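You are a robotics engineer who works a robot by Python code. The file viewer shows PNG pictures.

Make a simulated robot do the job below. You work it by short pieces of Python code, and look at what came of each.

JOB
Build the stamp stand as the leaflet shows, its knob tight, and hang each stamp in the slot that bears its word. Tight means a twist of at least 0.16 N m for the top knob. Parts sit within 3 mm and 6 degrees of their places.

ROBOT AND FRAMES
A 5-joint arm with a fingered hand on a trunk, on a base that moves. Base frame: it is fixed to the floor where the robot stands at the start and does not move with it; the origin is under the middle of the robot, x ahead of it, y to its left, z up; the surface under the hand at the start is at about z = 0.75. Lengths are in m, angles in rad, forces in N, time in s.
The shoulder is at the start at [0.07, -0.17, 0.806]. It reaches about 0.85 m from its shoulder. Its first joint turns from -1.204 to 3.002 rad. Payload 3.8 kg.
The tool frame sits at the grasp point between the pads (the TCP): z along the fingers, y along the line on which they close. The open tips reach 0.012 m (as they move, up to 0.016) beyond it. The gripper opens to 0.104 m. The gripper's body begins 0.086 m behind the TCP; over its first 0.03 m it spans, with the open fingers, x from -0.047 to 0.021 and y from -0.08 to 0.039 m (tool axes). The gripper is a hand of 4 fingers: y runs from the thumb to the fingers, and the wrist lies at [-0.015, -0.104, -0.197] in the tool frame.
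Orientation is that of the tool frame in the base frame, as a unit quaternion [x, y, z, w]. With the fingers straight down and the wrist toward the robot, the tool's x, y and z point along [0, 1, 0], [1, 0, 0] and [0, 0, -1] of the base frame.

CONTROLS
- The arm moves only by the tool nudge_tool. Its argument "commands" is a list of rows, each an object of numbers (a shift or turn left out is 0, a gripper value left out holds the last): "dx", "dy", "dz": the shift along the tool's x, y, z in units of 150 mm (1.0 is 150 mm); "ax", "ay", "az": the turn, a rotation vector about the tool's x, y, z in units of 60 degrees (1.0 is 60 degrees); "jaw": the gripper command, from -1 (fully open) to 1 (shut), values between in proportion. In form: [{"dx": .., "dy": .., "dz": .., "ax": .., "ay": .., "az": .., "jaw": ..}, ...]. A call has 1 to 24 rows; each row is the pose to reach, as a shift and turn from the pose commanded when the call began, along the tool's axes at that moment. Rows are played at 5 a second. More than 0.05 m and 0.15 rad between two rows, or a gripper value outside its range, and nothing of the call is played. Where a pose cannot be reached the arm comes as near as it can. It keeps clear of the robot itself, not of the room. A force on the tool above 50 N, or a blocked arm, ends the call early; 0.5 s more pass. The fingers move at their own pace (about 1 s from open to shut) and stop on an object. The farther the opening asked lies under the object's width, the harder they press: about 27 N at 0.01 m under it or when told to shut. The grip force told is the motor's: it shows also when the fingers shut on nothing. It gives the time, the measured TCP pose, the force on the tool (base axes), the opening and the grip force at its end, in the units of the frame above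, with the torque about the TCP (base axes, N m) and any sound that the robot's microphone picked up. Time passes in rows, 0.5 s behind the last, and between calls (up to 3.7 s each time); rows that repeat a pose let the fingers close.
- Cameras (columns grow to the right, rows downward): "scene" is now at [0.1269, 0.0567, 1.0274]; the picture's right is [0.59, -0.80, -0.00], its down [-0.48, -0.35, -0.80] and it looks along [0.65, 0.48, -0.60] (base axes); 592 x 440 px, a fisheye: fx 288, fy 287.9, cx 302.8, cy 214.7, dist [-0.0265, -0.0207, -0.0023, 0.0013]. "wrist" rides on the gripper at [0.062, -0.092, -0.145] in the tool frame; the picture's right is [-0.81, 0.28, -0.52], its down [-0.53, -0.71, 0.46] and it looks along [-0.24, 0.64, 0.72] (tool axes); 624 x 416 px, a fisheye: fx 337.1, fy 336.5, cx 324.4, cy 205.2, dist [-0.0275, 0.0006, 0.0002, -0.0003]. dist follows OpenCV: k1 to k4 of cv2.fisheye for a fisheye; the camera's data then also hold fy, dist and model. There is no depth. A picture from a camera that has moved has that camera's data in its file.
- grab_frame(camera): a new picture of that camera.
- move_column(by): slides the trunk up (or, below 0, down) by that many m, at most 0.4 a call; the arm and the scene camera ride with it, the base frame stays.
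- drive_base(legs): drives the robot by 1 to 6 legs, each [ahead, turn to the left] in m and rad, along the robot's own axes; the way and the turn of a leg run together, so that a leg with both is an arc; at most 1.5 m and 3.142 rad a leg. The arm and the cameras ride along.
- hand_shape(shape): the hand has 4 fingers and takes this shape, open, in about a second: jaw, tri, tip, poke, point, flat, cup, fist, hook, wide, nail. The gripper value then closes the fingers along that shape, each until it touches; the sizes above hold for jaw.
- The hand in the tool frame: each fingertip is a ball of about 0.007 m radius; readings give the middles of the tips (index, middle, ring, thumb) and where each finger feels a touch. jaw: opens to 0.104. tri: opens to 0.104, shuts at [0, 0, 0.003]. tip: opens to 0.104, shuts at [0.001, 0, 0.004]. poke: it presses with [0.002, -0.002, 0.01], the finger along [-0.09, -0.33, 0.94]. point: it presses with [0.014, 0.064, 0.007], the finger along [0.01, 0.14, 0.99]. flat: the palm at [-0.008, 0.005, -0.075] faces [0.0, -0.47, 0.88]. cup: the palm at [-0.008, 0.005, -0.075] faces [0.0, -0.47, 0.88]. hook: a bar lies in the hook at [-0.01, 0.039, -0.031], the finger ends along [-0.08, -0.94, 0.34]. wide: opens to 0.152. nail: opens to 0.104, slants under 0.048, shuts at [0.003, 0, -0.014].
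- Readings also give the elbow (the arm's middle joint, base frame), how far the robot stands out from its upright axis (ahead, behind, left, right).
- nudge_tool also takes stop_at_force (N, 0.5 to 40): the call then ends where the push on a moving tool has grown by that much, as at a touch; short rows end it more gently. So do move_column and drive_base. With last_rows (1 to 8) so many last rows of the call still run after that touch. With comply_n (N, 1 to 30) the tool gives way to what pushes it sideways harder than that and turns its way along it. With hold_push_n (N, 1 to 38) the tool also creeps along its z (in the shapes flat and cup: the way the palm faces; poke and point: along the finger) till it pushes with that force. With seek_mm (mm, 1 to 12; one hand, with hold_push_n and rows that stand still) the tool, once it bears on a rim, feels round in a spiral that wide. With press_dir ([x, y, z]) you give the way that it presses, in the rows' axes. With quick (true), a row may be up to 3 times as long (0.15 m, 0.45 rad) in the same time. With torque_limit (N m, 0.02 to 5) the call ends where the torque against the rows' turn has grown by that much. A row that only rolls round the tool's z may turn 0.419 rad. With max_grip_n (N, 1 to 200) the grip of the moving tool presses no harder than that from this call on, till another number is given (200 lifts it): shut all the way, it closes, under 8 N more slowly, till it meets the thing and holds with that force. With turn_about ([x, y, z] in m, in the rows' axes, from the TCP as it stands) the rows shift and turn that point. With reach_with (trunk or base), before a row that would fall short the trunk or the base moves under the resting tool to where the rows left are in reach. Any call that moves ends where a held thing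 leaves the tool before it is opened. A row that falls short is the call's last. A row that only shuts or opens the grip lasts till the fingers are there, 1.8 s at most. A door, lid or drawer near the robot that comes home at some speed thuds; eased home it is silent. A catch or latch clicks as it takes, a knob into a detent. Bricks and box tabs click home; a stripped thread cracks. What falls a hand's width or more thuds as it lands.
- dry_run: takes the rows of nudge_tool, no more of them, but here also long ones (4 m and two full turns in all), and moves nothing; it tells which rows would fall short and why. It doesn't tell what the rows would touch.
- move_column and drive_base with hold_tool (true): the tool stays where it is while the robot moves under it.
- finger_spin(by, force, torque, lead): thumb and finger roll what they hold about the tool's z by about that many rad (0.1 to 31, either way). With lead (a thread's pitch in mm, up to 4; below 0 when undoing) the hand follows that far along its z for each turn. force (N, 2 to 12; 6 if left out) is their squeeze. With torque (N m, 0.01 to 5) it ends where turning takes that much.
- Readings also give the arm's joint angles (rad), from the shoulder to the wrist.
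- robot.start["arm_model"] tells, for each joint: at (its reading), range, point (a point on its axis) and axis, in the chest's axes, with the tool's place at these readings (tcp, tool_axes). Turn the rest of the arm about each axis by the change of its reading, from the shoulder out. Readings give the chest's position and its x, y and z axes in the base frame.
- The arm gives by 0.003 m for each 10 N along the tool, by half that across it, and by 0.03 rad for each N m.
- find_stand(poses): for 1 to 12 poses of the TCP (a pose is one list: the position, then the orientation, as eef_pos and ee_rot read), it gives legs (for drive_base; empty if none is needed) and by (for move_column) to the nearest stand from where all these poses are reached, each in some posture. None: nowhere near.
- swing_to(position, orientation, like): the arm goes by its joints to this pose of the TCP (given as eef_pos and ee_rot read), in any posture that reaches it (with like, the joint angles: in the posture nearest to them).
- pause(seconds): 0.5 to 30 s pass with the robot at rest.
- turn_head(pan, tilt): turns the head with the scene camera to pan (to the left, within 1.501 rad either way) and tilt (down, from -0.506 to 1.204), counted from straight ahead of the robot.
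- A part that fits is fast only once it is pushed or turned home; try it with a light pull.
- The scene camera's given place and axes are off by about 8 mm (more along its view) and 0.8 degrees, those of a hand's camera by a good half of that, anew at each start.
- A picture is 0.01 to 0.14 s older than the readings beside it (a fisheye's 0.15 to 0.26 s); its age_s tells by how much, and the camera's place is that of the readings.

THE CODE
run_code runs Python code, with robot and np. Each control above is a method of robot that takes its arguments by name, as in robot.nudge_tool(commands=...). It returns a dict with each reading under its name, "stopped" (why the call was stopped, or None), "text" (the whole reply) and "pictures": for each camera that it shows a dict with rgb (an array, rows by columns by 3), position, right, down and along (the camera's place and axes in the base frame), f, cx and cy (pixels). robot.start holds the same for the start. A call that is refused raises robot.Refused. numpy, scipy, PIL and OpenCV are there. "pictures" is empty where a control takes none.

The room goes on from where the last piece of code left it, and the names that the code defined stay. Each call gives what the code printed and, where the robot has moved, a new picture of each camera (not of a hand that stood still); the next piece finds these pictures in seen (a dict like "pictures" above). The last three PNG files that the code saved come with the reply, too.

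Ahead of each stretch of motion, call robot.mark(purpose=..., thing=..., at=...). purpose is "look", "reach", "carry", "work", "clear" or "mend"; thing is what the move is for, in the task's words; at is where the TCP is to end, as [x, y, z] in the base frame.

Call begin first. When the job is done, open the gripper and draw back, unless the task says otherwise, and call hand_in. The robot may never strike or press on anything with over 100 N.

Request:
begin()

```text
The code runs in /workdir/runs/start0.
clock: 0.0
eef_pos: [0.6285, -0.2476, 1.0292]
ee_rot: [0.708, 0.707, -0.001, -0.001]
ft_force: [0.0, 0.6, 0.3]
wrist_torque: [0.01, 0.02, 0.0]
finger_gap: 0.1034
finger_force: 0.2
shape: jaw
fingertips: [[0.0058, 0.058, 0.0025], [-0.0114, 0.0594, 0.0043], [-0.028, 0.0586, 0.0], [-0.0006, -0.0587, 0.0018]]
joint angles: [2.215, 0.148, 0.0, 0.218, 0.0, -1.787, -0.148]
elbow: [0.3212, -0.2189, 1.0338]
trunk travel left (down, up): [-0.258, 0.682]
robot x, y, heading: [0.0001, 0.0015, 0.002]
stands out: [0.706, 0.272, 0.309, 0.309]
chest position: [-0.0001, -0.0001, 0.8057]
chest axes: [[1.0, 0.0, 0.0], [0.0, 1.0, 0.0002], [0.0, -0.0002, 1.0]]
head pan, tilt: [0.637, 0.637]
at 0 s; pictures: scene, wrist
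```

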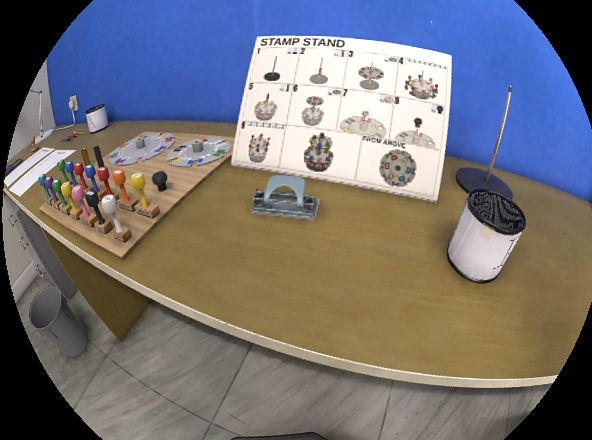

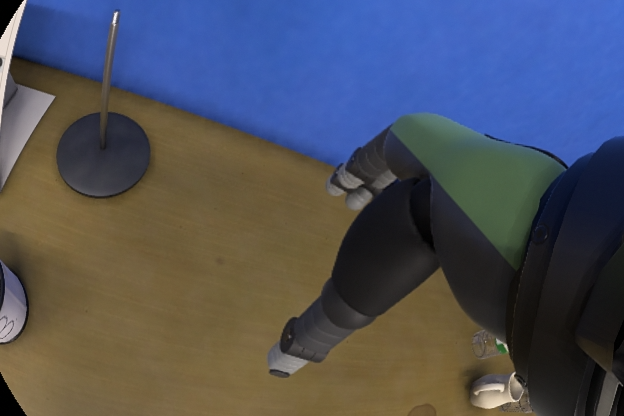

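```python
import numpy as np, cv2, os
from PIL import Image
print(robot.start.keys())
for k,v in robot.start.items():
    if k not in('pictures','text'): print(k,v)
for c,p in robot.start['pictures'].items():
    print(c,{k:v for k,v in p.items() if k!='rgb'})
def sv(name,img,box=None,s=1):
    if box is not None: img=img[box[1]:box[3],box[0]:box[2]]
    if s!=1: img=cv2.resize(img,None,fx=s,fy=s,interpolation=cv2.INTER_CUBIC)
    Image.fromarray(img).save(name)
im=robot.start['pictures']['scene']['rgb']
sv('a.png',im,(220,25,460,210),5)
sv('b.png',im,(20,110,250,270),5)
print(os.listdir('.'))
```

```text
dict_keys(['stopped', 'text', 'clock', 'eef_pos', 'ee_rot', 'ft_force', 'wrist_torque', 'finger_gap', 'finger_force', 'shape', 'fingertips', 'joint angles', 'elbow', 'trunk travel left (down, up)', 'robot x, y, heading', 'stands out', 'chest position', 'chest axes', 'head pan, tilt', 'pictures', 'arm_model'])
stopped None
clock 0.0
eef_pos [0.6285, -0.2476, 1.0292]
ee_rot [0.708, 0.707, -0.001, -0.001]
ft_force [0.0, 0.6, 0.3]
wrist_torque [0.01, 0.02, 0.0]
finger_gap 0.1034
finger_force 0.2
shape jaw
fingertips [[0.0058, 0.058, 0.0025], [-0.0114, 0.0594, 0.0043], [-0.028, 0.0586, 0.0], [-0.0006, -0.0587, 0.0018]]
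joint angles [2.215, 0.148, 0.0, 0.218, 0.0, -1.787, -0.148]
elbow [0.3212, -0.2189, 1.0338]
trunk travel left (down, up) [-0.258, 0.682]
robot x, y, heading [0.0001, 0.0015, 0.002]
stands out [0.706, 0.272, 0.309, 0.309]
chest position [-0.0001, -0.0001, 0.8057]
chest axes [[1.0, 0.0, 0.0], [0.0, 1.0, 0.0002], [0.0, -0.0002, 1.0]]
head pan, tilt [0.637, 0.637]
arm_model {'at': [2.215, 0.14888, 0.0, 0.21817, 0.0, -1.78739, -0.14888], 'range': [[-1.15192, 2.96706], [-0.40143, 2.56563], [0.0, 0.0], [0.03491, 2.51327], [0.0, 0.0], [-2.00713, 2.00713], [-3.00197, 3.00197]], 'point': [[0.07, -0.1003, 0.0001], [0.07, -0.1695, 0.0001], [0.1505, -0.1846, 0.0606], [0.3206, -0.2198, 0.2255], [0.4013, -0.2339, 0.2744], [0.525, -0.2618, 0.4196], [0.5582, -0.2618, 0.3757]], 'axis': [[0.0, -1.0, 0.0002], [0.6006, -0.0001, -0.7995], [0.0, 0.0, 0.0], [-0.1187, -0.9889, -0.089], [0.0, 0.0, 0.0], [-0.1187, -0.9889, -0.089], [0.6018, -0.0004, -0.7986]], 'slides': [False, False, False, False, False, False, False], 'tcp': [0.6295, -0.2469, 0.2223], 'tool_axes': [[0.0002, 1.0, -0.0003], [1.0, -0.0002, 0.0], [0.0, -0.0003, -1.0]]}
scene {'position': array([0.1269, 0.0567, 1.0274]), 'right': array([ 5.944e-01, -8.042e-01, -2.000e-04]), 'down': array([-0.4788, -0.3537, -0.8035]), 'along': array([ 0.6461,  0.4777, -0.5953]), 'f': 288.0, 'cx': 302.8, 'cy': 214.7, 'fy': 287.9, 'dist': array([-0.0265, -0.0207, -0.0023,  0.0013]), 'model': 'fisheye', 'age_s': 0.176}
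wrist {'position': array([ 0.5383, -0.1851,  1.1737]), 'right': array([ 0.2752, -0.8104,  0.5171]), 'down': array([-0.7136, -0.5327, -0.455 ]), 'along': array([ 0.6443, -0.2438, -0.7249]), 'f': 337.1, 'cx': 324.4, 'cy': 205.2, 'fy': 336.5, 'dist': array([-0.0275,  0.0006,  0.0002, -0.0003]), 'model': 'fisheye', 'age_s': 0.238}
['now.json', '.link', '.new', 'a.png', '.mark', '.shown', 'printed.txt', 'pics', 'b.png']
at 0 s; pictures: a.png, b.png
```

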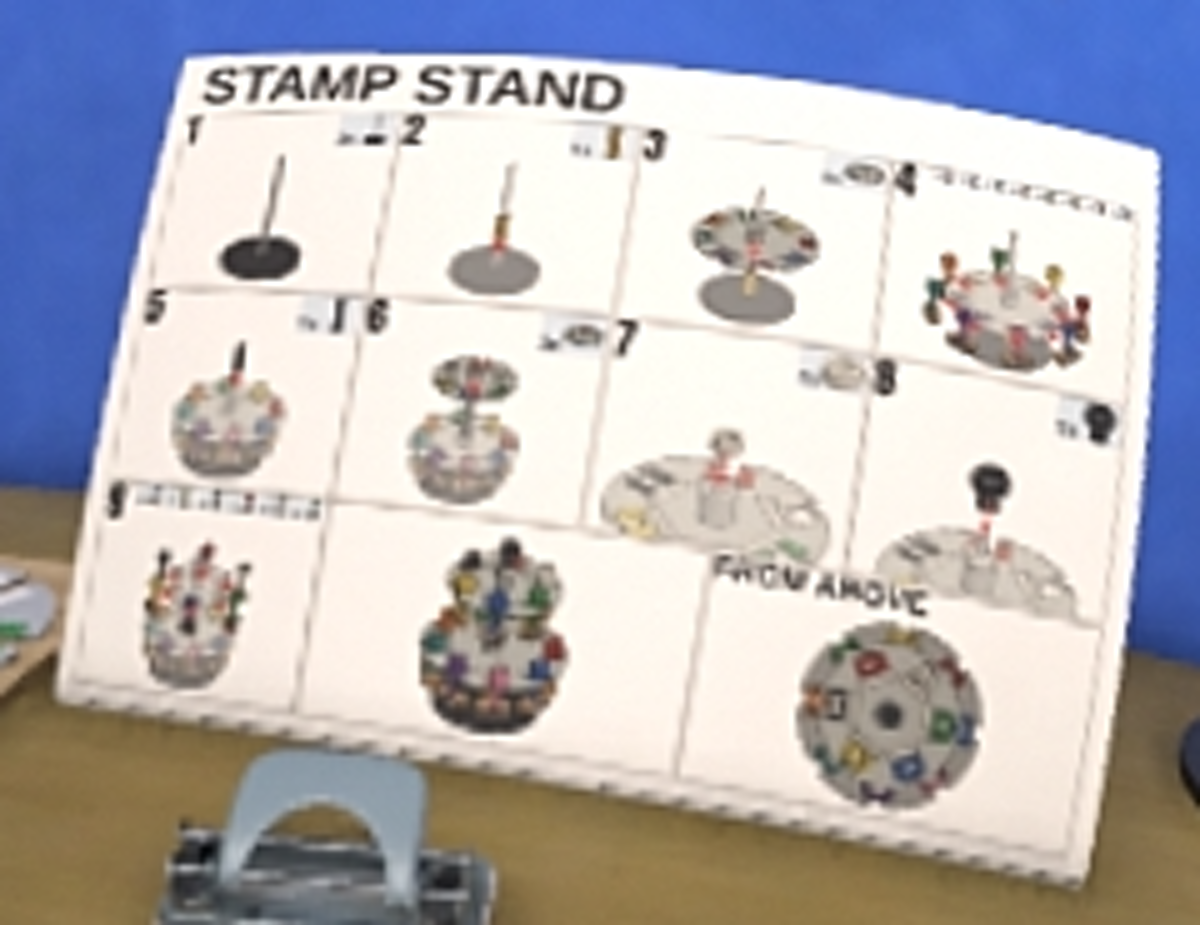

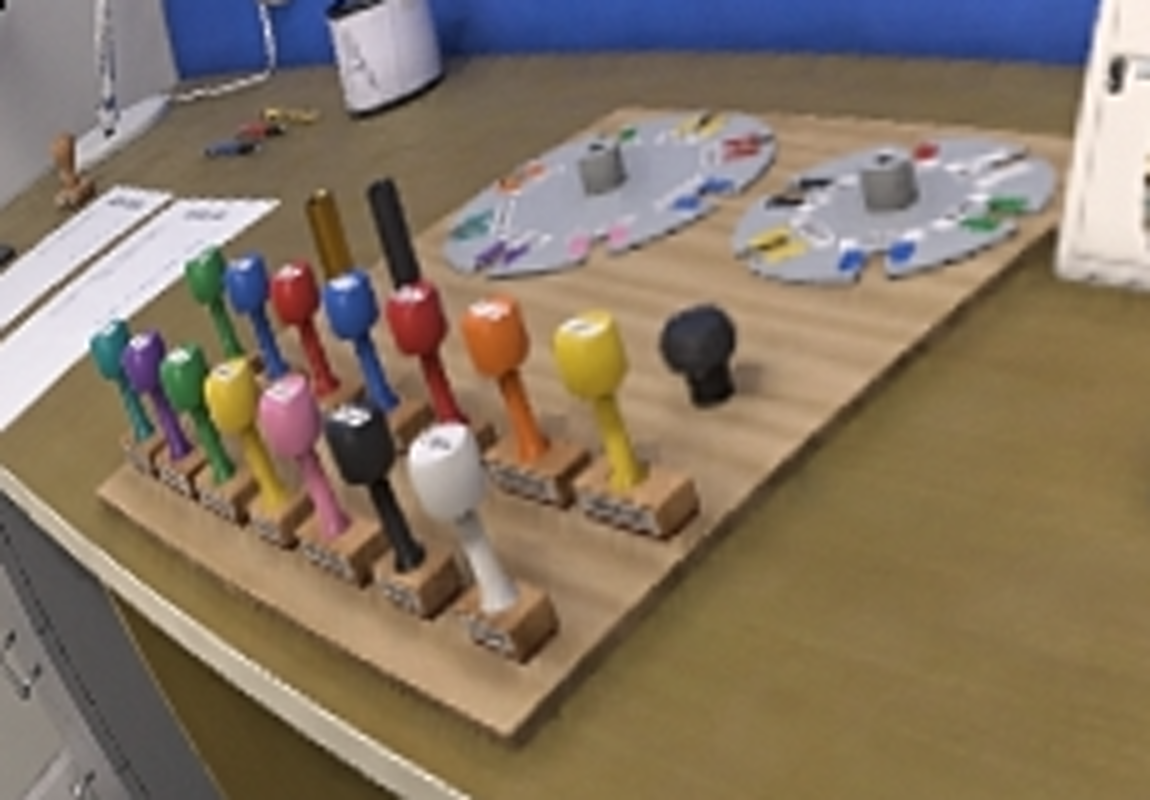

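```python
from scipy.spatial.transform import Rotation as Rot
from scipy.optimize import least_squares
np.set_printoptions(precision=4,suppress=True,linewidth=160)
def camR(p): return np.stack([p['right'],p['down'],p['along']],1).astype(float)
def proj(p,P):
    P=np.atleast_2d(np.array(P,float)); c=(P-p['position'])@camR(p)
    r=np.hypot(c[:,0],c[:,1]); th=np.arctan2(r,c[:,2]); k=p['dist']
    td=th*(1+k[0]*th**2+k[1]*th**4+k[2]*th**6+k[3]*th**8); s=td/np.maximum(r,1e-12)
    return np.stack([p['cx']+p['f']*c[:,0]*s,p['cy']+p['fy']*c[:,1]*s],1)
def ray(p,uv):
    uv=np.atleast_2d(np.array(uv,float)); x=(uv[:,0]-p['cx'])/p['f']; y=(uv[:,1]-p['cy'])/p['fy']
    td=np.hypot(x,y); th=td.copy(); k=p['dist']
    for i in range(20):
        f=th*(1+k[0]*th**2+k[1]*th**4+k[2]*th**6+k[3]*th**8)-td
        df=1+3*k[0]*th**2+5*k[1]*th**4+7*k[2]*th**6+9*k[3]*th**8
        th=th-f/df
    s=np.sin(th)/np.maximum(td,1e-12)
    d=np.stack([x*s,y*s,np.cos(th)],1)@camR(p).T
    return d/np.linalg.norm(d,axis=1,keepdims=True)
def onz(p,uv,z):
    d=ray(p,uv); t=(z-p['position'][2])/d[:,2]
    return p['position']+d*t[:,None]
def tri(obs):
    A=np.zeros((3,3));b=np.zeros(3)
    for p,uv in obs:
        d=ray(p,uv)[0];M=np.eye(3)-np.outer(d,d);A+=M;b+=M@p['position']
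    X=np.linalg.solve(A,b)
    return X,[proj(p,X)[0]-np.array(uv) for p,uv in obs]
def ortho(p,x0,x1,y0,y1,z,res=0.0005,img=None):
    # picture: up = +x, left = +y
    xs=np.arange(x1,x0,-res); ys=np.arange(y1,y0,-res)
    X,Y=np.meshgrid(xs,ys,indexing='ij')
    uv=proj(p,np.stack([X.ravel(),Y.ravel(),np.full(X.size,z)],1)).reshape(X.shape+(2,)).astype(np.float32)
    return cv2.remap(p['rgb'] if img is None else img,uv[...,0],uv[...,1],cv2.INTER_CUBIC)
def grab(cam,n=1):
    ps=[robot.grab_frame(camera=cam)['pictures'][cam] for i in range(n)]
    p=dict(ps[-1]); p['rgb']=np.clip(np.mean([q['rgb'].astype(float) for q in ps],0)+.5,0,255).astype(np.uint8)
    return p
S0=robot.start['pictures']['scene']; W0=robot.start['pictures']['wrist']
for n,uv in dict(trayFR=(123,257),trayFL=(40,209),trayBL=(144,131),trayBR=(238,137),leafL=(232,165),leafR=(437,202),base=(484,182),can=(472,262),punch=(285,210),edge1=(150,292),edge2=(300,353),edge3=(500,380),back=(200,122),back2=(560,183)).items():
    print(n,onz(S0,uv,0.75))
print(tri([(S0,(510,87)),(W0,(116,11))]))
print(tri([(S0,(486,180)),(W0,(103,147))]))
o=ortho(S0,0.1,1.0,-0.5,1.1,0.75,0.0015); sv('a.png',o)
p=grab('scene',6); sv('b.png',p['rgb'],(220,25,460,210),5)
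print(np.abs(p['rgb'].astype(float)-S0['rgb']).mean())
```

```text
trayFR [[0.1728 0.4386 0.75  ]]
trayFL [[0.0418 0.844  0.75  ]]
trayBL [[0.4942 1.0252 0.75  ]]
trayBR [[0.6102 0.6348 0.75  ]]
leafL [[0.4833 0.5143 0.75  ]]
leafR [[0.6105 0.0999 0.75  ]]
base [[0.7843 0.014  0.75  ]]
can [[0.4828 0.0045 0.75  ]]
punch [[0.421  0.3108 0.75  ]]
edge1 [[0.1706 0.3395 0.75  ]]
edge2 [[0.2327 0.1386 0.75  ]]
edge3 [[ 0.3088 -0.084   0.75  ]]
back [[0.6448 0.8713 0.75  ]]
back2 [[ 1.0457 -0.2739  0.75  ]]
(array([0.7577, 0.0098, 0.9917]), [array([-0.4179, -0.8961]), array([0.4543, 1.8578])])
(array([0.7622, 0.0134, 0.7669]), [array([-0.3346, -0.5532]), array([0.419 , 0.9168])])
0.6203073812448813
at 0 s; pictures: a.png, b.png
```

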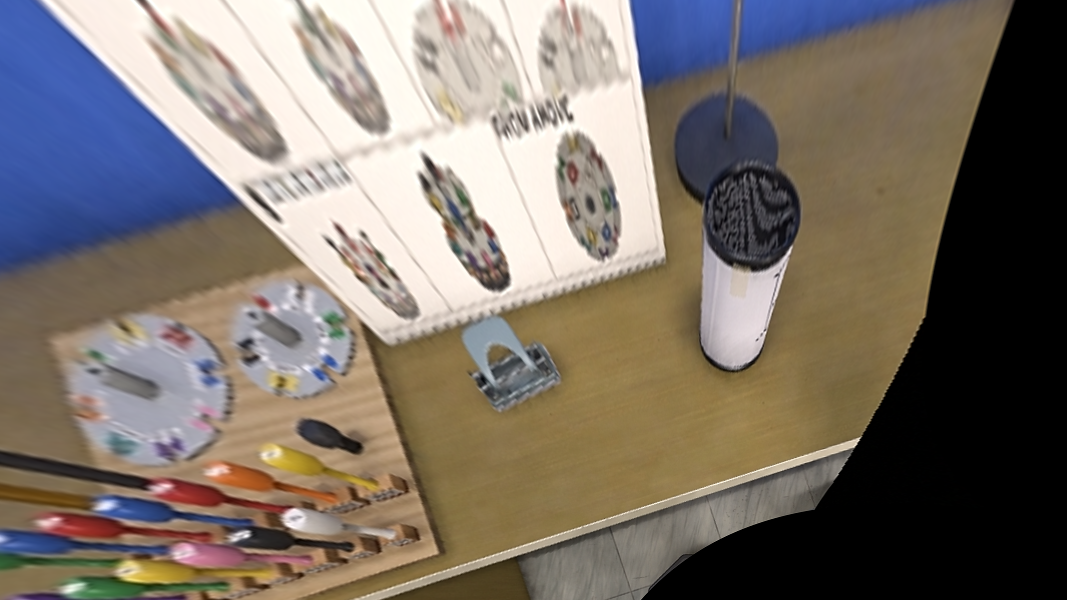

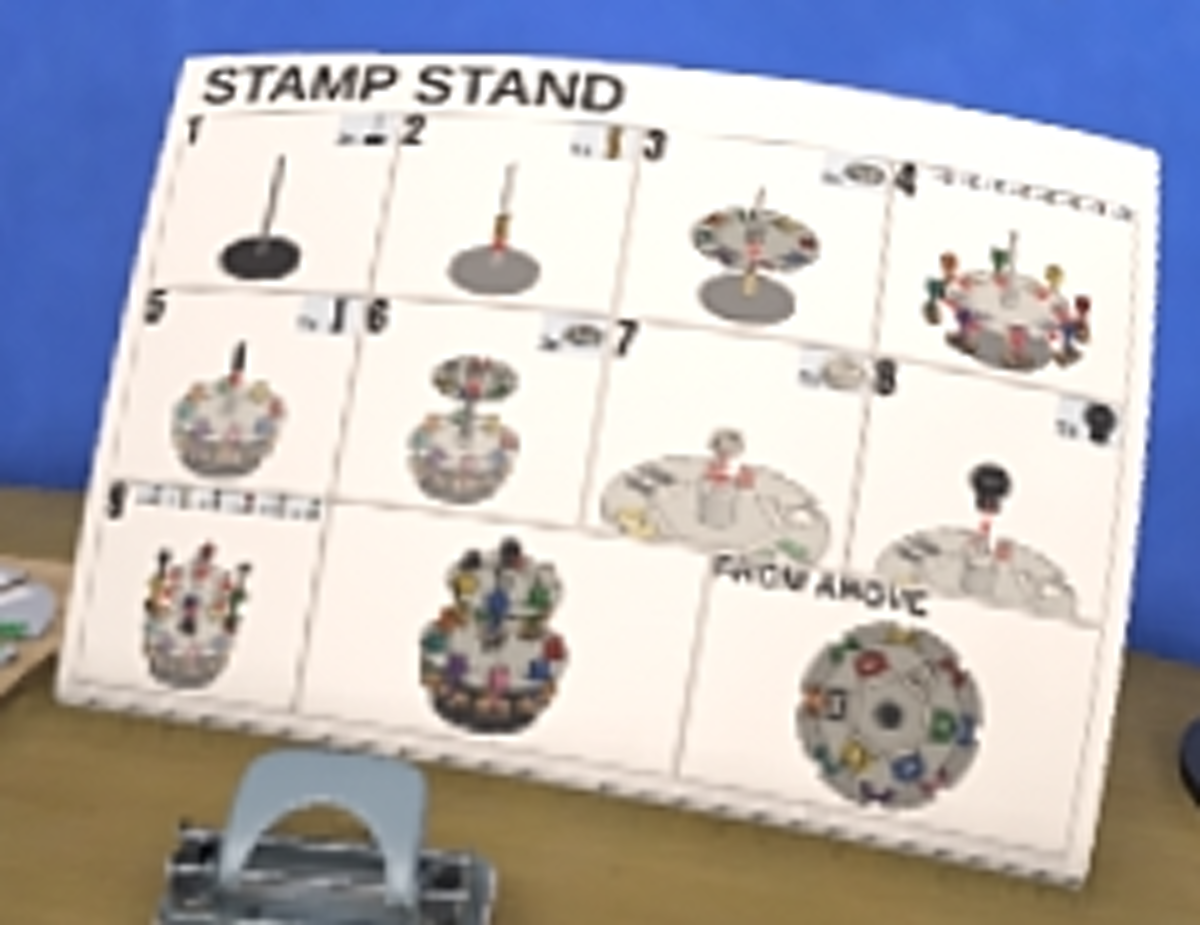

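```python
AM=robot.start['arm_model']
JI=[0,1,3,5,6]
Q0=np.array(AM['at'])[JI]; JP=np.array(AM['point'])[JI]; JA=np.array(AM['axis'])[JI]; JA/=np.linalg.norm(JA,axis=1,keepdims=True)
JR=np.array(AM['range'])[JI]; TCP0=np.array(AM['tcp']); TR0=np.array(AM['tool_axes']).T
u_,_,v_=np.linalg.svd(TR0); TR0=u_@v_
def rod(a,t):
    K=np.array([[0,-a[2],a[1]],[a[2],0,-a[0]],[-a[1],a[0],0]]);return np.eye(3)+np.sin(t)*K+(1-np.cos(t))*K@K
def Rz(t): return rod(np.array([0,0,1.]),t)
def fkc(q,full=False):
    R=np.eye(3);t=np.zeros(3);pts=[];axs=[]
    for i in range(5):
        pts.append(R@JP[i]+t);axs.append(R@JA[i])
        Ri=rod(JA[i],q[i]-Q0[i]);t=t+R@(JP[i]-Ri@JP[i]);R=R@Ri
    if full: return R@TCP0+t,R@TR0,np.array(pts),np.array(axs)
    return R@TCP0+t,R@TR0
def fk(q,B,full=False):
    # B = x,y,heading,chest z
    r=fkc(q,full);H=Rz(B[2]);o=np.array([B[0],B[1],B[3]])
    if full: return H@r[0]+o,H@r[1],r[2]@H.T+o,r[3]@H.T
    return H@r[0]+o,H@r[1]
print(fk(np.array(robot.start['joint angles'])[JI],[0,0,0,0.8057],True))
print(fkc(np.zeros(5),True))
# leaflet
def f(x):
    o=np.array([x[0],x[1],0.752]);a=x[2];l=x[3];w=x[4];h=x[5]
    e=np.array([np.sin(a),-np.cos(a),0]);n=np.array([np.cos(a),np.sin(a),0]);up=n*np.sin(l)+np.array([0,0,np.cos(l)])
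    return np.array([o,o+w*e,o+w*e+h*up,o+h*up])
uv=np.array([(231,164.5),(437,202),(452,56),(257,36.5)])
r=least_squares(lambda x:(proj(S0,f(x))-uv).ravel(),[0.48,0.51,0.3,0.3,0.43,0.3]);print(r.x,r.fun);LEAF=f(r.x);print(LEAF)
print('panel foot',onz(S0,[(121,341),(149,303),(72,350),(60,300),(22,268)],0))
print('can top',[onz(S0,(496,211),z) for z in (0.85,0.87,0.89)])
print(robot.dry_run(commands=[dict(az=0.3)])['text'])
print(robot.dry_run(commands=[dict(dx=1)])['text'])
```

```text
(array([ 0.6296, -0.2464,  1.028 ]), array([[ 0.0002,  1.    ,  0.0002],
       [ 1.    , -0.0002, -0.0003],
       [-0.0003,  0.0002, -1.    ]]), array([[ 0.07  , -0.1003,  0.8058],
       [ 0.07  , -0.1695,  0.8058],
       [ 0.3206, -0.2195,  1.0312],
       [ 0.5251, -0.2613,  1.2253],
       [ 0.5583, -0.2613,  1.1814]]), array([[ 0.    , -1.    ,  0.0002],
       [ 0.6006, -0.0001, -0.7995],
       [-0.118 , -0.9891, -0.0885],
       [-0.118 , -0.9891, -0.0885],
       [ 0.602 , -0.0004, -0.7985]]))
(array([ 0.0348, -0.1547, -0.8433]), array([[-0.    ,  0.7986, -0.6018],
       [ 1.    , -0.0002, -0.0003],
       [-0.0004, -0.6018, -0.7986]]), array([[ 0.07  , -0.1003,  0.0001],
       [ 0.07  , -0.1695,  0.0001],
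       [ 0.0997, -0.1696, -0.3394],
       [ 0.0701, -0.1697, -0.6228],
       [ 0.0702, -0.1696, -0.6779]]), array([[ 0.    , -1.    ,  0.0002],
       [-1.    ,  0.0001, -0.0001],
       [-0.    , -1.    ,  0.0004],
       [-0.    , -1.    ,  0.0004],
       [ 0.    , -0.0004, -1.    ]]))
[0.4819 0.5154 0.291  0.5137 0.4345 0.3083] [ 0.0897 -0.1805  0.1265  0.1908  0.1535 -1.3488  0.0392  1.5452]
[[0.4819 0.5154 0.752 ]
 [0.6065 0.0992 0.752 ]
 [0.7516 0.1426 1.0205]
 [0.627  0.5588 1.0205]]
panel foot [[ 0.0105  0.9699  0.    ]
 [ 0.2466  1.0489  0.    ]
 [-0.2706  1.1199  0.    ]
 [-0.217   1.5001  0.    ]
 [-0.5089  2.1464  0.    ]]
can top [array([[0.4728, 0.0048, 0.85  ]]), array([[0.4338, 0.0107, 0.87  ]]), array([[0.3948, 0.0165, 0.89  ]])]
would fall short: row 1 (row 1: the arm is stretched; short by 0.003 m and 0.279 rad; the last pose is in reach with the trunk moved by 0.4 m; with reach_with the robot looks for a place from which the rows are in reach)
fingertips at the last pose, as now bent (base frame): [[0.687, -0.259, 1.025], [0.682, -0.276, 1.024], [0.677, -0.292, 1.028], [0.573, -0.229, 1.026]]
every row is in reach
fingertips at the last pose, as now bent (base frame): [[0.688, -0.091, 1.025], [0.689, -0.108, 1.024], [0.689, -0.125, 1.028], [0.571, -0.097, 1.026]]
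at 0 s; pictures: scene, wrist
```

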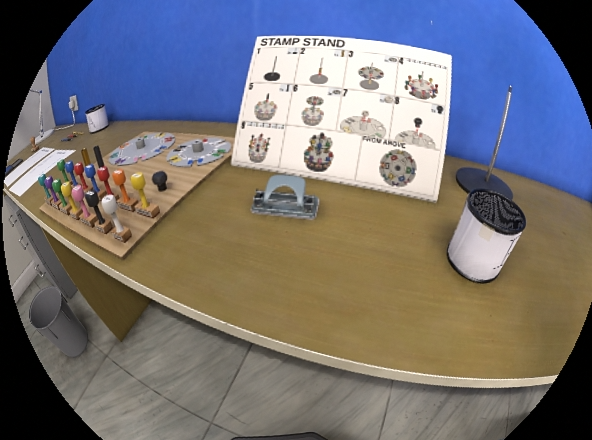

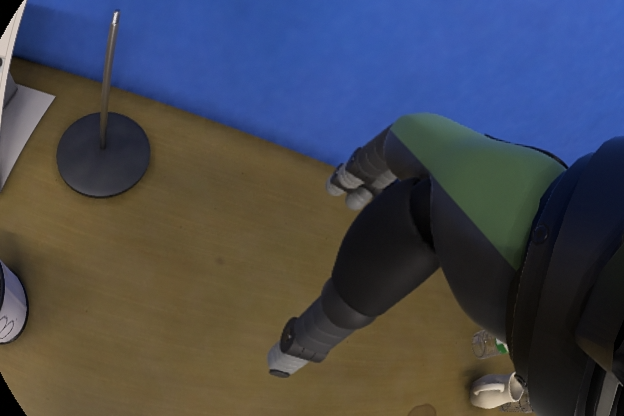

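```python
LIM=JR.copy(); LIM[:,0]+=0.03; LIM[:,1]-=0.03
def ik5(P,u,B,q0,dirw=np.array([0,0,-1.]),off=np.zeros(3),it=60):
    # point 'off' (tool frame) at P, tool vector u along dirw
    q=np.array(q0,float)
    for i in range(it):
        p,R,pts,ax=fk(q,B,True);p=p+R@off;v=R@u
        e=np.r_[P-p,0.25*(dirw-v)]
        if np.linalg.norm(e)<2e-6:break
        J=np.vstack([np.cross(ax,p-pts).T,0.25*np.cross(ax,v).T])
        dq=np.linalg.solve(J.T@J+(1e-6+0.02*e@e)*np.eye(5),J.T@e)
        m=np.abs(dq).max()
        if m>0.4:dq*=0.4/m
        q=np.clip(q+dq,LIM[:,0],LIM[:,1])
    return q,np.linalg.norm(e)
rng=np.random.default_rng(0)
def ik5all(P,u,B,n=10,**k):
    out=[]
    for i in range(n):
        q0=np.array([rng.uniform(-0.3,2.3),rng.uniform(-0.2,1.5),rng.uniform(0.3,2),rng.uniform(-1.8,0.5),rng.uniform(-2,2)])
        q,e=ik5(P,u,B,q0,it=35,**k)
        if e<1e-4 and not any(np.abs(q-o).max()<0.02 for o in out): out.append(q)
    return out
def yawof(R): return np.arctan2(R[1,1],R[0,1])   # heading of tool y
import time
t=time.time()
for th in (0,45):
  u=np.array([-np.sin(np.radians(th)),0,np.cos(np.radians(th))])
  for dz in (-0.15,-0.3,-0.45):
    print('tilt',th,'dz',dz)
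    for x in (0.75,0.65,0.5,0.35,0.2):
        s=''
        for y in (0.15,0,-0.17,-0.35,-0.5,-0.65,-0.8):
            qs=ik5all(np.array([x,y,dz]),u,[0,0,0,0],n=6)
            s+='%14s'%(','.join('%d'%np.degrees(yawof(fkc(q)[1])) for q in qs) or '-')
        print(x,s)
print(time.time()-t)
```

```text
tilt 0 dz -0.15
0.75              -            16            -1           -21             -             -             -
0.65              -            25            -2           -32           -47             -             -
0.5              -             -             -             -            57           -86             -
0.35              -             -             -             -             -             -      -106,-26
0.2              -             -             -             -             -             -          -153
tilt 0 dz -0.3
0.75              -            18            -2           -23             -             -             -
0.65              -            25            -2           -32           -51             -             -
0.5              -             -            -3           -49        21,-85       -94,-18             -
0.35              -             -             -             -             -             -          -114
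0.2              -             -             -             -             -             -      -16,-157
tilt 0 dz -0.45
0.75              -             -             -             -             -             -             -
0.65              -            22            -2           -28           -44             -             -
0.5              -            30            -2           -38           -70           -83             -
0.35              -             -            -2           -44        16,-29          -159             -
0.2              -             -             -             -             -             -             -
tilt 45 dz -0.15
0.75              -           -28           -47           -67           -79             -             -
0.65              -           -25           -48           -73       -90,-55           -99             -
0.5              -             -             -             -             -          -126      -81,-123
0.35              -             -             -             -            40           -13      -160,-59
0.2              -             -             -             -             -             -           -57
tilt 45 dz -0.3
0.75              -           -30           -47           -65           -77             -             -
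0.65              -           -27           -47           -68           -85           -95             -
0.5              -             -           -48       -73,-69           -99          -118          -118
0.35              -             -             -            35            10             -      -73,-156
0.2              -             -            71             -             -           -14       -64,162
tilt 45 dz -0.45
0.75              -           -31           -46           -61             -             -             -
0.65              -           -31           -46           -63           -76             -             -
0.5              -           -32           -46           -60           -74           -94             -
0.35              -             -           -42           -23           -29           -56          -122
0.2              -             -           -26            11            -6      -131,-41      -86,-175
9.9454505443573
at 0 s; pictures: none, as the robot has not moved
```

```python
LOG=[];PICS={}
def st(r,quiet=False):
    global ST
    ST=r;LOG.append({k:v for k,v in r.items() if k not in('pictures',)})
    if not quiet:
        print('t',r['clock'],'stop',r['stopped'],'p',r['eef_pos'],'F',r['ft_force'],'T',r['wrist_torque'],'gap',r['finger_gap'],'gf',r['finger_force'],'q',np.array(r['joint angles'])[JI],'B',curB())
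    return r
def curB():
    c=ST['chest position'];a=np.array(ST['chest axes'])
    return np.array([c[0],c[1],np.arctan2(a[0][1],a[0][0]),c[2]])
def curq(): return np.array(ST['joint angles'])[JI]
def curT(): return np.array(ST['eef_pos']),Rot.from_quat(ST['ee_rot']).as_matrix()
def keep(name,cam,n=4):
    p=grab(cam,n);p['cam']=cam;p['T']=curT();p['B']=curB();p['q']=curq();p['head']=ST['head pan, tilt'];PICS[name]=p;return p
st(robot.start)
S0=keep('S0','scene');W0=keep('W0','wrist')
robot.mark(purpose='look',thing='leaflet and parts tray',at=[0.63,-0.25,1.40])
st(robot.move_column(by=0.37))
r=st(robot.turn_head(pan=0.85,tilt=0.8));print(r['text'])
S1=keep('S1','scene');W1=keep('W1','wrist')
print({k:v for k,v in S1.items() if k!='rgb'})
sv('a.png',S1['rgb'],None,2)
```

```text
t 0.0 stop None p [0.6285, -0.2476, 1.0292] F [0.0, 0.6, 0.3] T [0.01, 0.02, 0.0] gap 0.1034 gf 0.2 q [ 2.215  0.148  0.218 -1.787 -0.148] B [-0.0001 -0.0001  0.      0.8057]
t 4.5 stop None p [0.6306, -0.2454, 1.3973] F [0.5, 0.2, -0.7] T [-0.02, -0.01, 0.02] gap 0.1034 gf 0.0 q [ 2.215  0.148  0.218 -1.787 -0.148] B [0.0011 0.0005 0.     1.1752]
t 5.7 stop None p [0.6307, -0.2455, 1.3977] F [-0.5, 0.5, 0.2] T [0.04, -0.05, -0.01] gap 0.1034 gf 0.1 q [ 2.218  0.148  0.213 -1.784 -0.148] B [0.0013 0.0005 0.     1.1749]
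clock: 5.7
eef_pos: [0.6307, -0.2455, 1.3977]
ee_rot: [0.708, 0.707, 0.0, -0.001]
ft_force: [-0.5, 0.5, 0.2]
wrist_torque: [0.04, -0.05, -0.01]
finger_gap: 0.1034
finger_force: 0.1
shape: jaw
fingertips: [[0.0058, 0.058, 0.0025], [-0.0114, 0.0594, 0.0043], [-0.028, 0.0586, 0.0], [-0.0006, -0.0587, 0.0018]]
joint angles: [2.218, 0.148, 0.0, 0.213, 0.0, -1.784, -0.148]
elbow: [0.3183, -0.2179, 1.3997]
trunk travel left (down, up): [-0.628, 0.312]
robot x, y, heading: [0.0001, 0.0015, 0.002]
stands out: [0.706, 0.272, 0.309, 0.309]
chest position: [0.0013, 0.0005, 1.1749]
chest axes: [[1.0, 0.0, -0.0001], [0.0, 1.0, 0.0002], [0.0001, -0.0002, 1.0]]
head pan, tilt: [0.848, 0.799]
{'position': array([0.1083, 0.0658, 1.382 ]), 'right': array([ 0.7501, -0.6613, -0.0002]), 'down': array([-0.4741, -0.5375, -0.6974]), 'along': array([ 0.4611,  0.5231, -0.7167]), 'f': 288.0, 'cx': 302.8, 'cy': 214.7, 'fy': 287.9, 'dist': array([-0.0265, -0.0207, -0.0023,  0.0013]), 'model': 'fisheye', 'age_s': 0.185, 'cam': 'scene', 'T': (array([ 0.6307, -0.2455,  1.3977]), array([[ 0.0014,  1.    , -0.0014],
       [ 1.    , -0.0014,  0.0014],
       [ 0.0014, -0.0014, -1.    ]])), 'B': array([0.0013, 0.0005, 0.    , 1.1749]), 'q': array([ 2.218,  0.148,  0.213, -1.784, -0.148]), 'head': [0.848, 0.799]}
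at 6 s; pictures: scene, wrist, a.png
```

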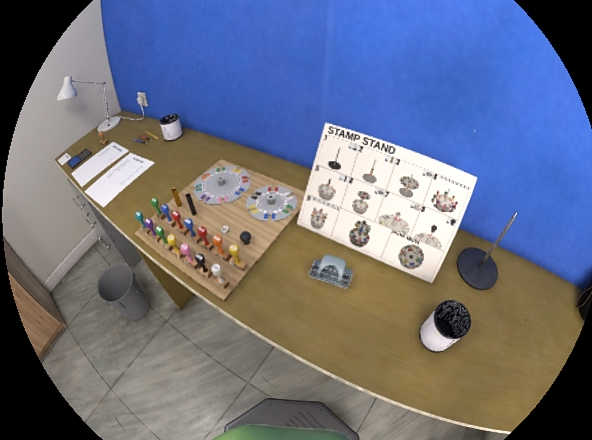

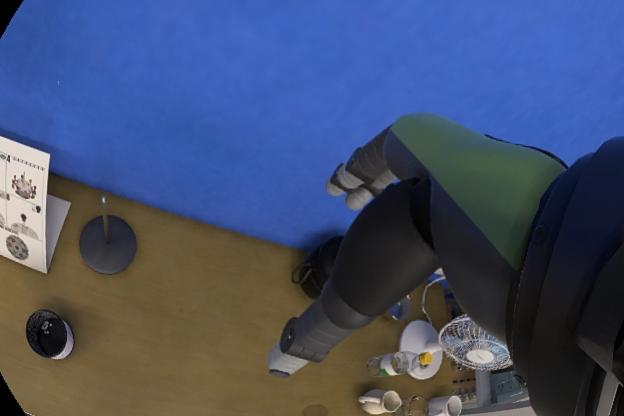

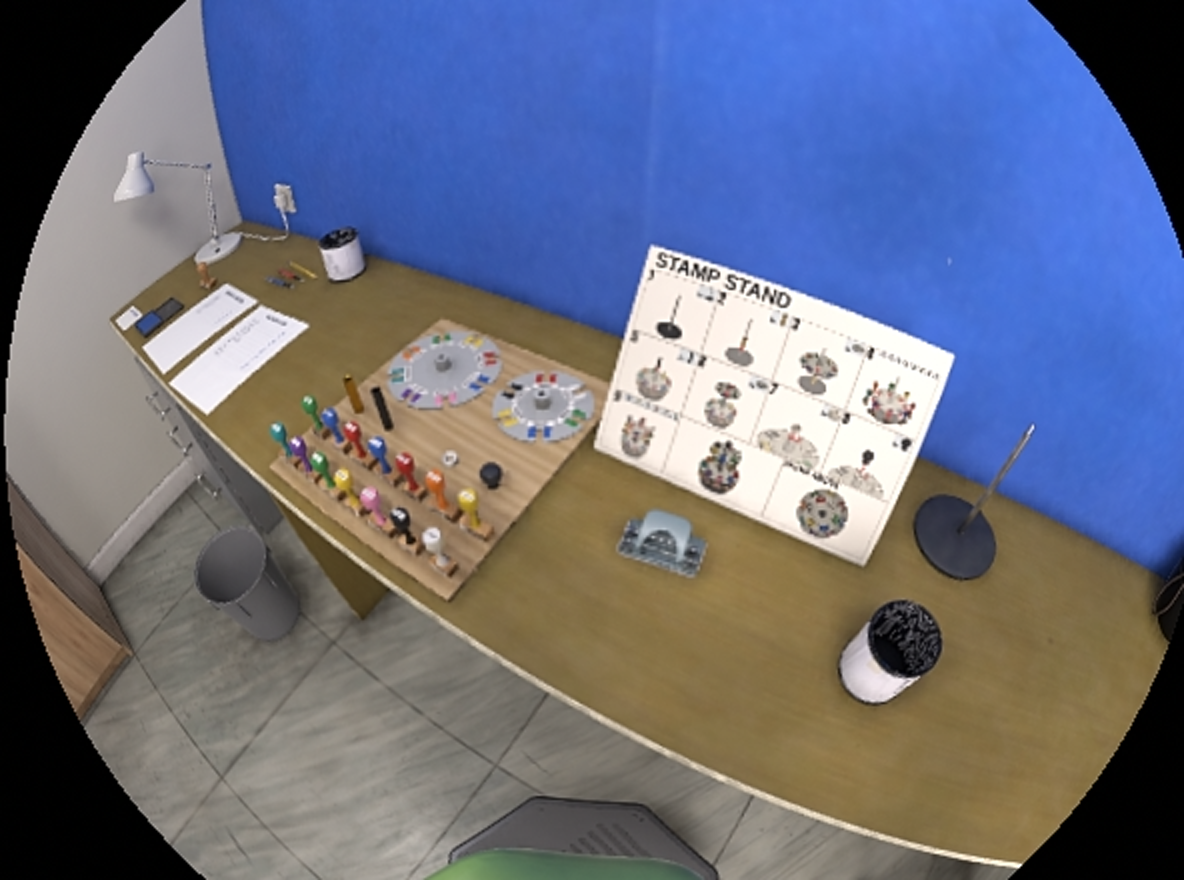

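```python
A=0.291
ND=np.array([np.cos(A),np.sin(A),0]);SD=np.array([-np.sin(A),np.cos(A),0])
def ds(P): P=np.array(P,float); return np.stack([P@ND,P@SD,P[...,2]],-1)
def sd(d,s,z): return d*ND+s*SD+np.array([0,0,z])
def T2(n,*obs):
    X,e=tri(obs);print(n,X,'ds',ds(X),np.round(np.concatenate(e),1));return X
T2('brass top',(S0,(83.7,149.5)),(S1,(174.3,188.5)))
T2('black top',(S0,(96,147)),(S1,(188.3,194)))
T2('hubL top',(S0,(139.6,139.4)),(S1,(221.5,178.3)))
T2('hubS top',(S0,(197,142)),(S1,(271.5,196)))
T2('knob top',(S0,(160,173)),(S1,(245,235)))
T2('white top',(S0,(107.6,198.3)),(S1,(215.5,267)))
T2('yellow top',(S0,(136.4,175)),(S1,(233.5,247)))
T2('teal top',(S0,(42,175.5)),(S1,(138.5,212.5)))
T2('green top',(S0,(60.5,160.5)),(S1,(153.5,198.5)))
T2('trayFR',(S0,(123,256)),(S1,(225,298)))
T2('rod',(S0,(510,87)),(S1,(515.5,213)),(W0,(116,11)),(W1,(104,197)))
T2('rodfoot',(S0,(486,180)),(S1,(481,265)),(W0,(103,147)),(W1,(107,242)))
T2('leafTR',(S0,(452,56)),(S1,(477,177.5)),(W1,(50,153)))
T2('leafBR',(S0,(437,202)),(S1,(432.5,282)),(W1,(47,273)))
T2('leafTL',(S0,(257,36.5)),(S1,(326,123.5)))
T2('leafBL',(S0,(231,164.5)),(S1,(297,223)))
T2('can',(S0,(496,211)),(S1,(452.5,318.5)),(W1,(47,333)))
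print('wall',ds(onz(S1,[(200,140),(290,163),(500,246),(570,283)],0.75)))
print('edge',ds(onz(S1,[(58,162),(200,297),(300,363),(500,430)],0.75)))
print('leaf foot',ds(onz(W1,[(70,203)],0.75)))
print('panel',ds(onz(S1,[(181,309)],0)))
def orthod(p,d0,d1,s0,s1,z,res=0.0005):
    D,S=np.meshgrid(np.arange(d1,d0,-res),np.arange(s1,s0,-res),indexing='ij')
    P=D.reshape(-1,1)*ND+S.reshape(-1,1)*SD+np.array([0,0,z])
    uv=proj(p,P).reshape(D.shape+(2,)).astype(np.float32)
    return cv2.remap(p['rgb'],uv[...,0],uv[...,1],cv2.INTER_CUBIC)
sv('a.png',orthod(S1,0.2,0.95,-0.5,1.0,0.755,0.001))
sv('b.png',S1['rgb'],(125,150,310,305),6)
```

```text
brass top [0.2292 0.8203 0.8364] ds [0.4549 0.72   0.8364] [ 0.4 -0.2 -0.4  0.2]
black top [0.2528 0.7491 0.8451] ds [0.4571 0.6451 0.8451] [ 0.4 -0.2 -0.4  0.2]
hubL top [0.3924 0.8041 0.7955] ds [0.6066 0.6577 0.7955] [ 0.3 -0.1 -0.2  0.1]
hubS top [0.4705 0.6234 0.7887] ds [0.6296 0.4622 0.7887] [ 0.1 -0.  -0.1  0. ]
knob top [0.3186 0.536  0.7993] ds [0.459  0.4221 0.7993] [-1.   0.4  0.8 -0.2]
white top [0.1937 0.4716 0.8357] ds [0.3208 0.3962 0.8357] [-0.1  0.   0.1  0. ]
yellow top [0.2595 0.4928 0.8372] ds [0.39   0.3976 0.8372] [ 0. -0.  0.  0.]
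teal top [0.0899 0.7969 0.8398] ds [0.3148 0.7376 0.8398] [ 0.3 -0.2 -0.2  0.2]
green top [0.1543 0.8192 0.8419] ds [0.3828 0.7404 0.8419] [ 0.1 -0.1 -0.1  0.1]
trayFR [0.1746 0.4354 0.754 ] ds [0.2922 0.367  0.754 ] [ 0.7 -0.5 -0.5  0.3]
rod [0.761  0.012  0.9896] ds [ 0.7325 -0.2068  0.9896] [-1.6 -0.5  0.9 -1.1  1.   1.6 -0.1  1.8]
rodfoot [0.7626 0.014  0.7669] ds [ 0.7346 -0.2054  0.7669] [-0.5 -0.7 -0.3 -0.6  0.4  0.5  0.7  1.2]
leafTR [0.7529 0.1465 1.0162] ds [ 0.7633 -0.0757  1.0162] [-1.7  0.1  1.1 -1.1  0.4  1.9]
leafBR [0.6123 0.1034 0.7492] ds [ 0.6162 -0.0766  0.7492] [-1.6 -0.7  0.5 -0.2  0.7  1.1]
leafTL [0.6077 0.5393 1.0246] ds [0.7368 0.3423 1.0246] [ 0.  0. -0.  0.]
leafBL [0.4757 0.5082 0.756 ] ds [0.6016 0.3504 0.756 ] [-0.1  0.   0.1  0. ]
can [0.4991 0.0046 0.8358] ds [ 0.4794 -0.1388  0.8358] [-2.4 -0.5  0.9 -0.7  0.8  1.8]
wall [[ 0.7993  1.0029  0.75  ]
 [ 0.8497  0.5418  0.75  ]
 [ 0.8684 -0.2778  0.75  ]
 [ 0.8654 -0.6577  0.75  ]]
edge [[ 0.2415  1.8412  0.75  ]
 [ 0.2571  0.4248  0.75  ]
 [ 0.2575  0.1233  0.75  ]
 [ 0.2813 -0.4286  0.75  ]]
leaf foot [[ 0.8059 -0.0676  0.75  ]]
panel [[0.29 0.93 0.  ]]
at 6 s; pictures: a.png, b.png
```

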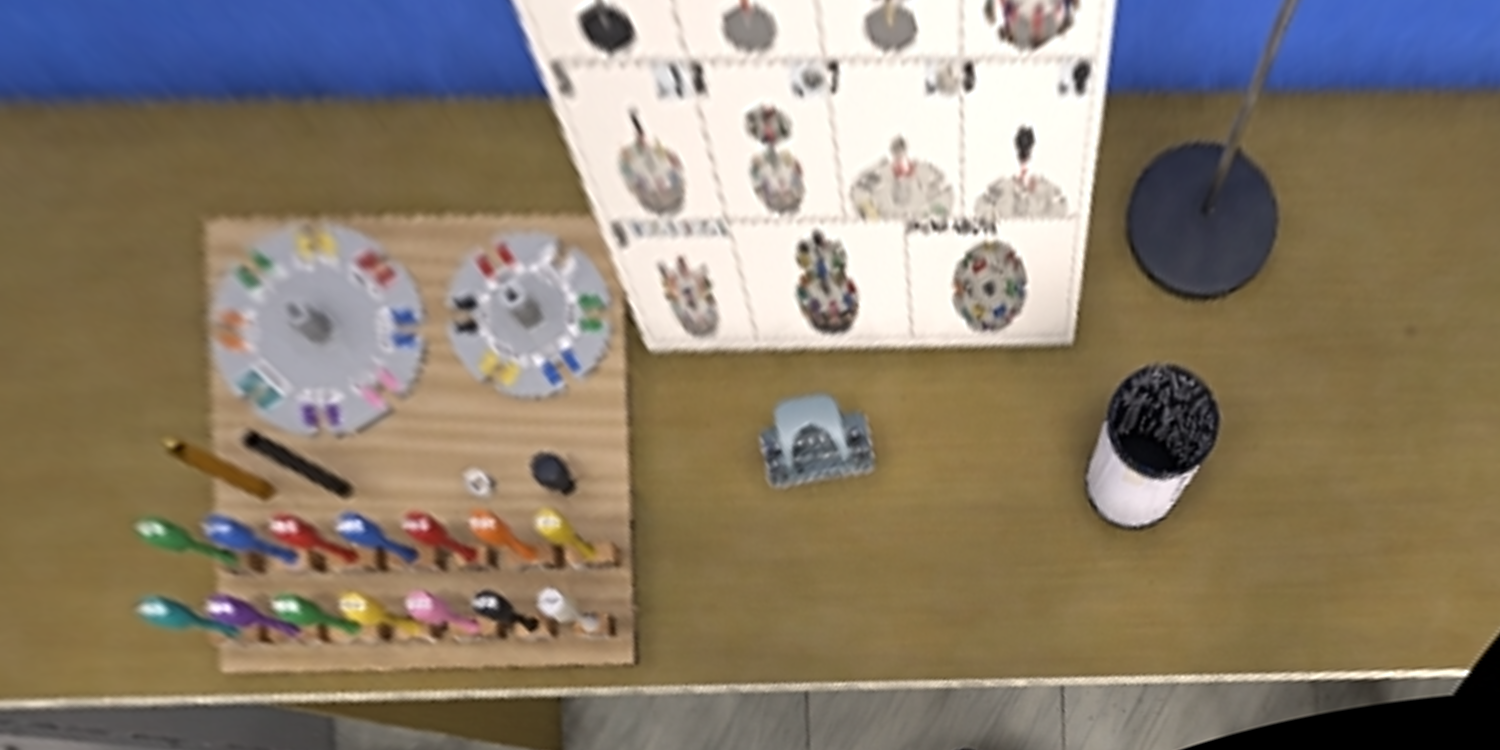

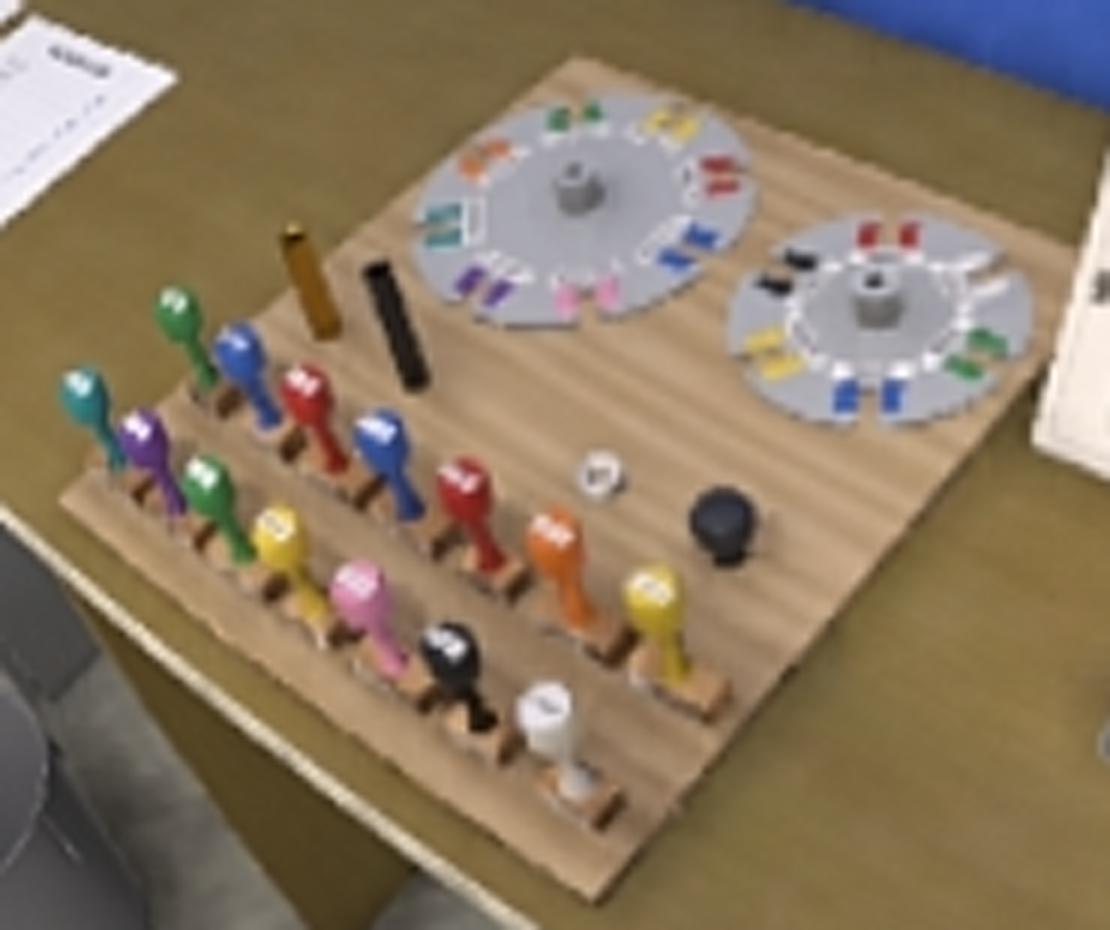

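```python
# wrist camera in the tool frame
def camtool(p):
    P,R=p['T'];return R.T@(p['position']-P),R.T@camR(p)
CT,CR=camtool(W0);print(CT,CR,camtool(W1))
def wcam(P,R):
    M=R@CR;p={k:W0[k] for k in('f','fy','cx','cy','dist')};p.update(position=P+R@CT,right=M[:,0],down=M[:,1],along=M[:,2]);return p
MASK=np.zeros((416,624),np.uint8)
cv2.fillPoly(MASK,[np.array([(262,378),(262,345),(325,280),(345,215),(322,195),(330,165),(400,108),(450,112),(570,160),(600,135),(624,130),(624,416),(525,416),(500,345),(440,275),(370,330),(290,382)])],1)
cv2.fillPoly(MASK,[np.array([(0,0),(28,0),(0,55)]),np.array([(0,370),(28,416),(0,416)])],1)
def lin(a,b,n): return np.linspace(np.array(a,float),np.array(b,float),n)
def handsph(gap=0.104):
    h=gap/2+0.007;L=[]
    for x in(0.006,-0.011,-0.028):
        L+=[np.r_[p,0.01] for p in lin([x,h,0.003],[x,max(h,0.045)+0.003,-0.035],3)]+[np.r_[x,0.045,-0.06,0.012]]
    L+=[np.r_[p,0.011] for p in lin([0,-h,0.002],[0,-max(h,0.04),-0.045],4)]
    L+=[[-0.012,0.015,-0.09,0.036],[-0.012,-0.04,-0.095,0.038],[-0.014,-0.05,-0.13,0.045],[-0.015,-0.08,-0.165,0.048],[-0.015,-0.104,-0.197,0.05],[0.062,-0.092,-0.145,0.03]]
    return np.array(L,float)
def armsph(q,B,gap=0.104):
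    P,R,pts,ax=fk(q,B,True);H=handsph(gap)
    a=np.c_[H[:,:3]@R.T+P,H[:,3]]
    b=np.c_[np.vstack([lin(pts[1],pts[2],7),lin(pts[2],pts[3],7)]),np.full(14,0.055)]
    return np.vstack([a,b])
def boxd(X,lo,hi):
    d=np.maximum(np.array(lo)-X,X-np.array(hi));return np.linalg.norm(np.maximum(d,0),axis=1)+np.minimum(d.max(1),0)
def cyld(X,c,r,z0,z1):
    a=np.hypot(X[:,0]-c[0],X[:,1]-c[1])-r;b=np.maximum(z0-X[:,2],X[:,2]-z1)
    return np.hypot(np.maximum(a,0),np.maximum(b,0))+np.minimum(np.maximum(a,b),0)
def leafd(X):
    l=0.5;Y=X-np.array([0.612,0,0.75]);Z=np.c_[Y[:,0]*np.cos(l)-Y[:,2]*np.sin(l),Y[:,1],Y[:,0]*np.sin(l)+Y[:,2]*np.cos(l)]
    return boxd(Z,[0,-0.078,0],[0.004,0.353,0.31])
OBS=dict(desk=lambda X:boxd(X,[0.258,-2,0.7],[0.9,2,0.757]),wall=lambda X:0.865-X[:,0],leaf=leafd,
 punch=lambda X:boxd(X,[0.45,0.115,0.75],[0.545,0.245,0.825]),can=lambda X:cyld(X,[0.47,-0.137],0.05,0.75,0.86),
 rod=lambda X:cyld(X,[0.733,-0.206],0.005,0.75,0.992),stamps=lambda X:boxd(X,[0.305,0.38,0.75],[0.405,0.755,0.842]),
 tubes=lambda X:boxd(X,[0.447,0.635,0.75],[0.467,0.73,0.848]))
def clear(q,B,gap=0.104,skip=()):
    S=armsph(q,B,gap);X=ds(S[:,:3]);o={k:(f(X)-S[:,3]).min() for k,f in OBS.items() if k not in skip};return o
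def minclear(*a,**k):
    o=clear(*a,**k);m=min(o,key=o.get);return round(float(o[m]),3),m
def vis(cam,Pts):
    uv=proj(cam,Pts);ins=(uv[:,0]>3)&(uv[:,0]<620)&(uv[:,1]>3)&(uv[:,1]<412)
    ii=np.clip(uv,0,[623,415]).astype(int);return ins&(MASK[ii[:,1],ii[:,0]]==0),uv
ge=np.array([(a,b) for a in np.linspace(0.03,0.97,7) for b in np.linspace(0.02,0.88,5)])
LP=LEAF[0]+ge[:,:1]*(LEAF[1]-LEAF[0])+ge[:,1:]*(LEAF[3]-LEAF[0]);e1=(LEAF[1]-LEAF[0])/0.4345;e2=(LEAF[3]-LEAF[0])/0.3083
def resn(cam,Pts,e1,e2):
    v,uv=vis(cam,Pts);a=proj(cam,Pts+e1*1e-3)-uv;b=proj(cam,Pts+e2*1e-3)-uv
    return v*np.linalg.svd(np.stack([a,b],2),compute_uv=False)[:,1]
print('scene',np.linalg.norm(proj(S0,LP+e1*1e-3)-proj(S0,LP),axis=1).mean())
def score(x):
    B=[0,0,x[5],1.175];q=np.clip(x[:5],LIM[:,0],LIM[:,1]);r=resn(wcam(*fk(q,B)),LP,e1,e2);c=minclear(q,B)[0]
    return np.mean(np.sqrt(np.minimum(r,1.6)))-10*max(0,0.05-c)-0.02*abs(q[1])-0.01*abs(q[4])-np.abs(q-x[:5]).sum()
from scipy.optimize import differential_evolution
t=time.time()
r=differential_evolution(lambda x:-score(x),[(-0.3,2.0),(-0.2,0.7),(0.3,2.3),(-1.95,1),(-2,2),(0.2,1.5)],maxiter=90,popsize=14,seed=1,polish=False)
x=r.x;print(x,r.fun,time.time()-t);B=[0,0,x[5],1.175];print(fk(x[:5],B),clear(x[:5],B));print(resn(wcam(*fk(x[:5],B)),LP,e1,e2).reshape(7,5).T[::-1])
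```

```text
[ 0.0624 -0.0907 -0.1442] [[-0.81   -0.5337 -0.2429]
 [ 0.2749 -0.7116  0.6467]
 [-0.5179  0.457   0.7231]] (array([ 0.0589, -0.0931, -0.146 ]), array([[-0.8097, -0.5338, -0.244 ],
       [ 0.2735, -0.7111,  0.6477],
       [-0.5192,  0.4577,  0.7218]]))
scene 0.4717607800676181
[ 0.4475 -0.0389  2.2146 -1.3681 -0.8575  0.612 ] -0.8932084740108792 9.679298162460327
(array([0.593 , 0.2058, 1.0261]), array([[-0.5664,  0.2355,  0.7897],
       [ 0.4278,  0.9031,  0.0375],
       [-0.7044,  0.3591, -0.6123]])) {'desk': np.float64(0.07013960313200013), 'wall': np.float64(0.18526415384844597), 'leaf': np.float64(0.09041267266739898), 'punch': np.float64(0.19461445470753572), 'can': np.float64(0.08876605490385636), 'rod': np.float64(0.21258147137661554), 'stamps': np.float64(0.384785664975288), 'tubes': np.float64(0.6015387299945413)}
[[0.4858 0.6122 0.7617 0.9116 1.02   1.0627 0.9979]
 [0.5113 0.6539 0.8292 1.0133 1.1307 1.1575 1.0736]
 [0.5114 0.6546 0.8314 1.0184 1.1319 1.1355 1.039 ]
 [0.4852 0.6122 0.7624 0.9104 1.0043 1.0067 0.9199]
 [0.4395 0.5408 0.6535 0.758  0.8226 0.8225 0.7577]]
at 6 s; pictures: none, as the robot has not moved
```

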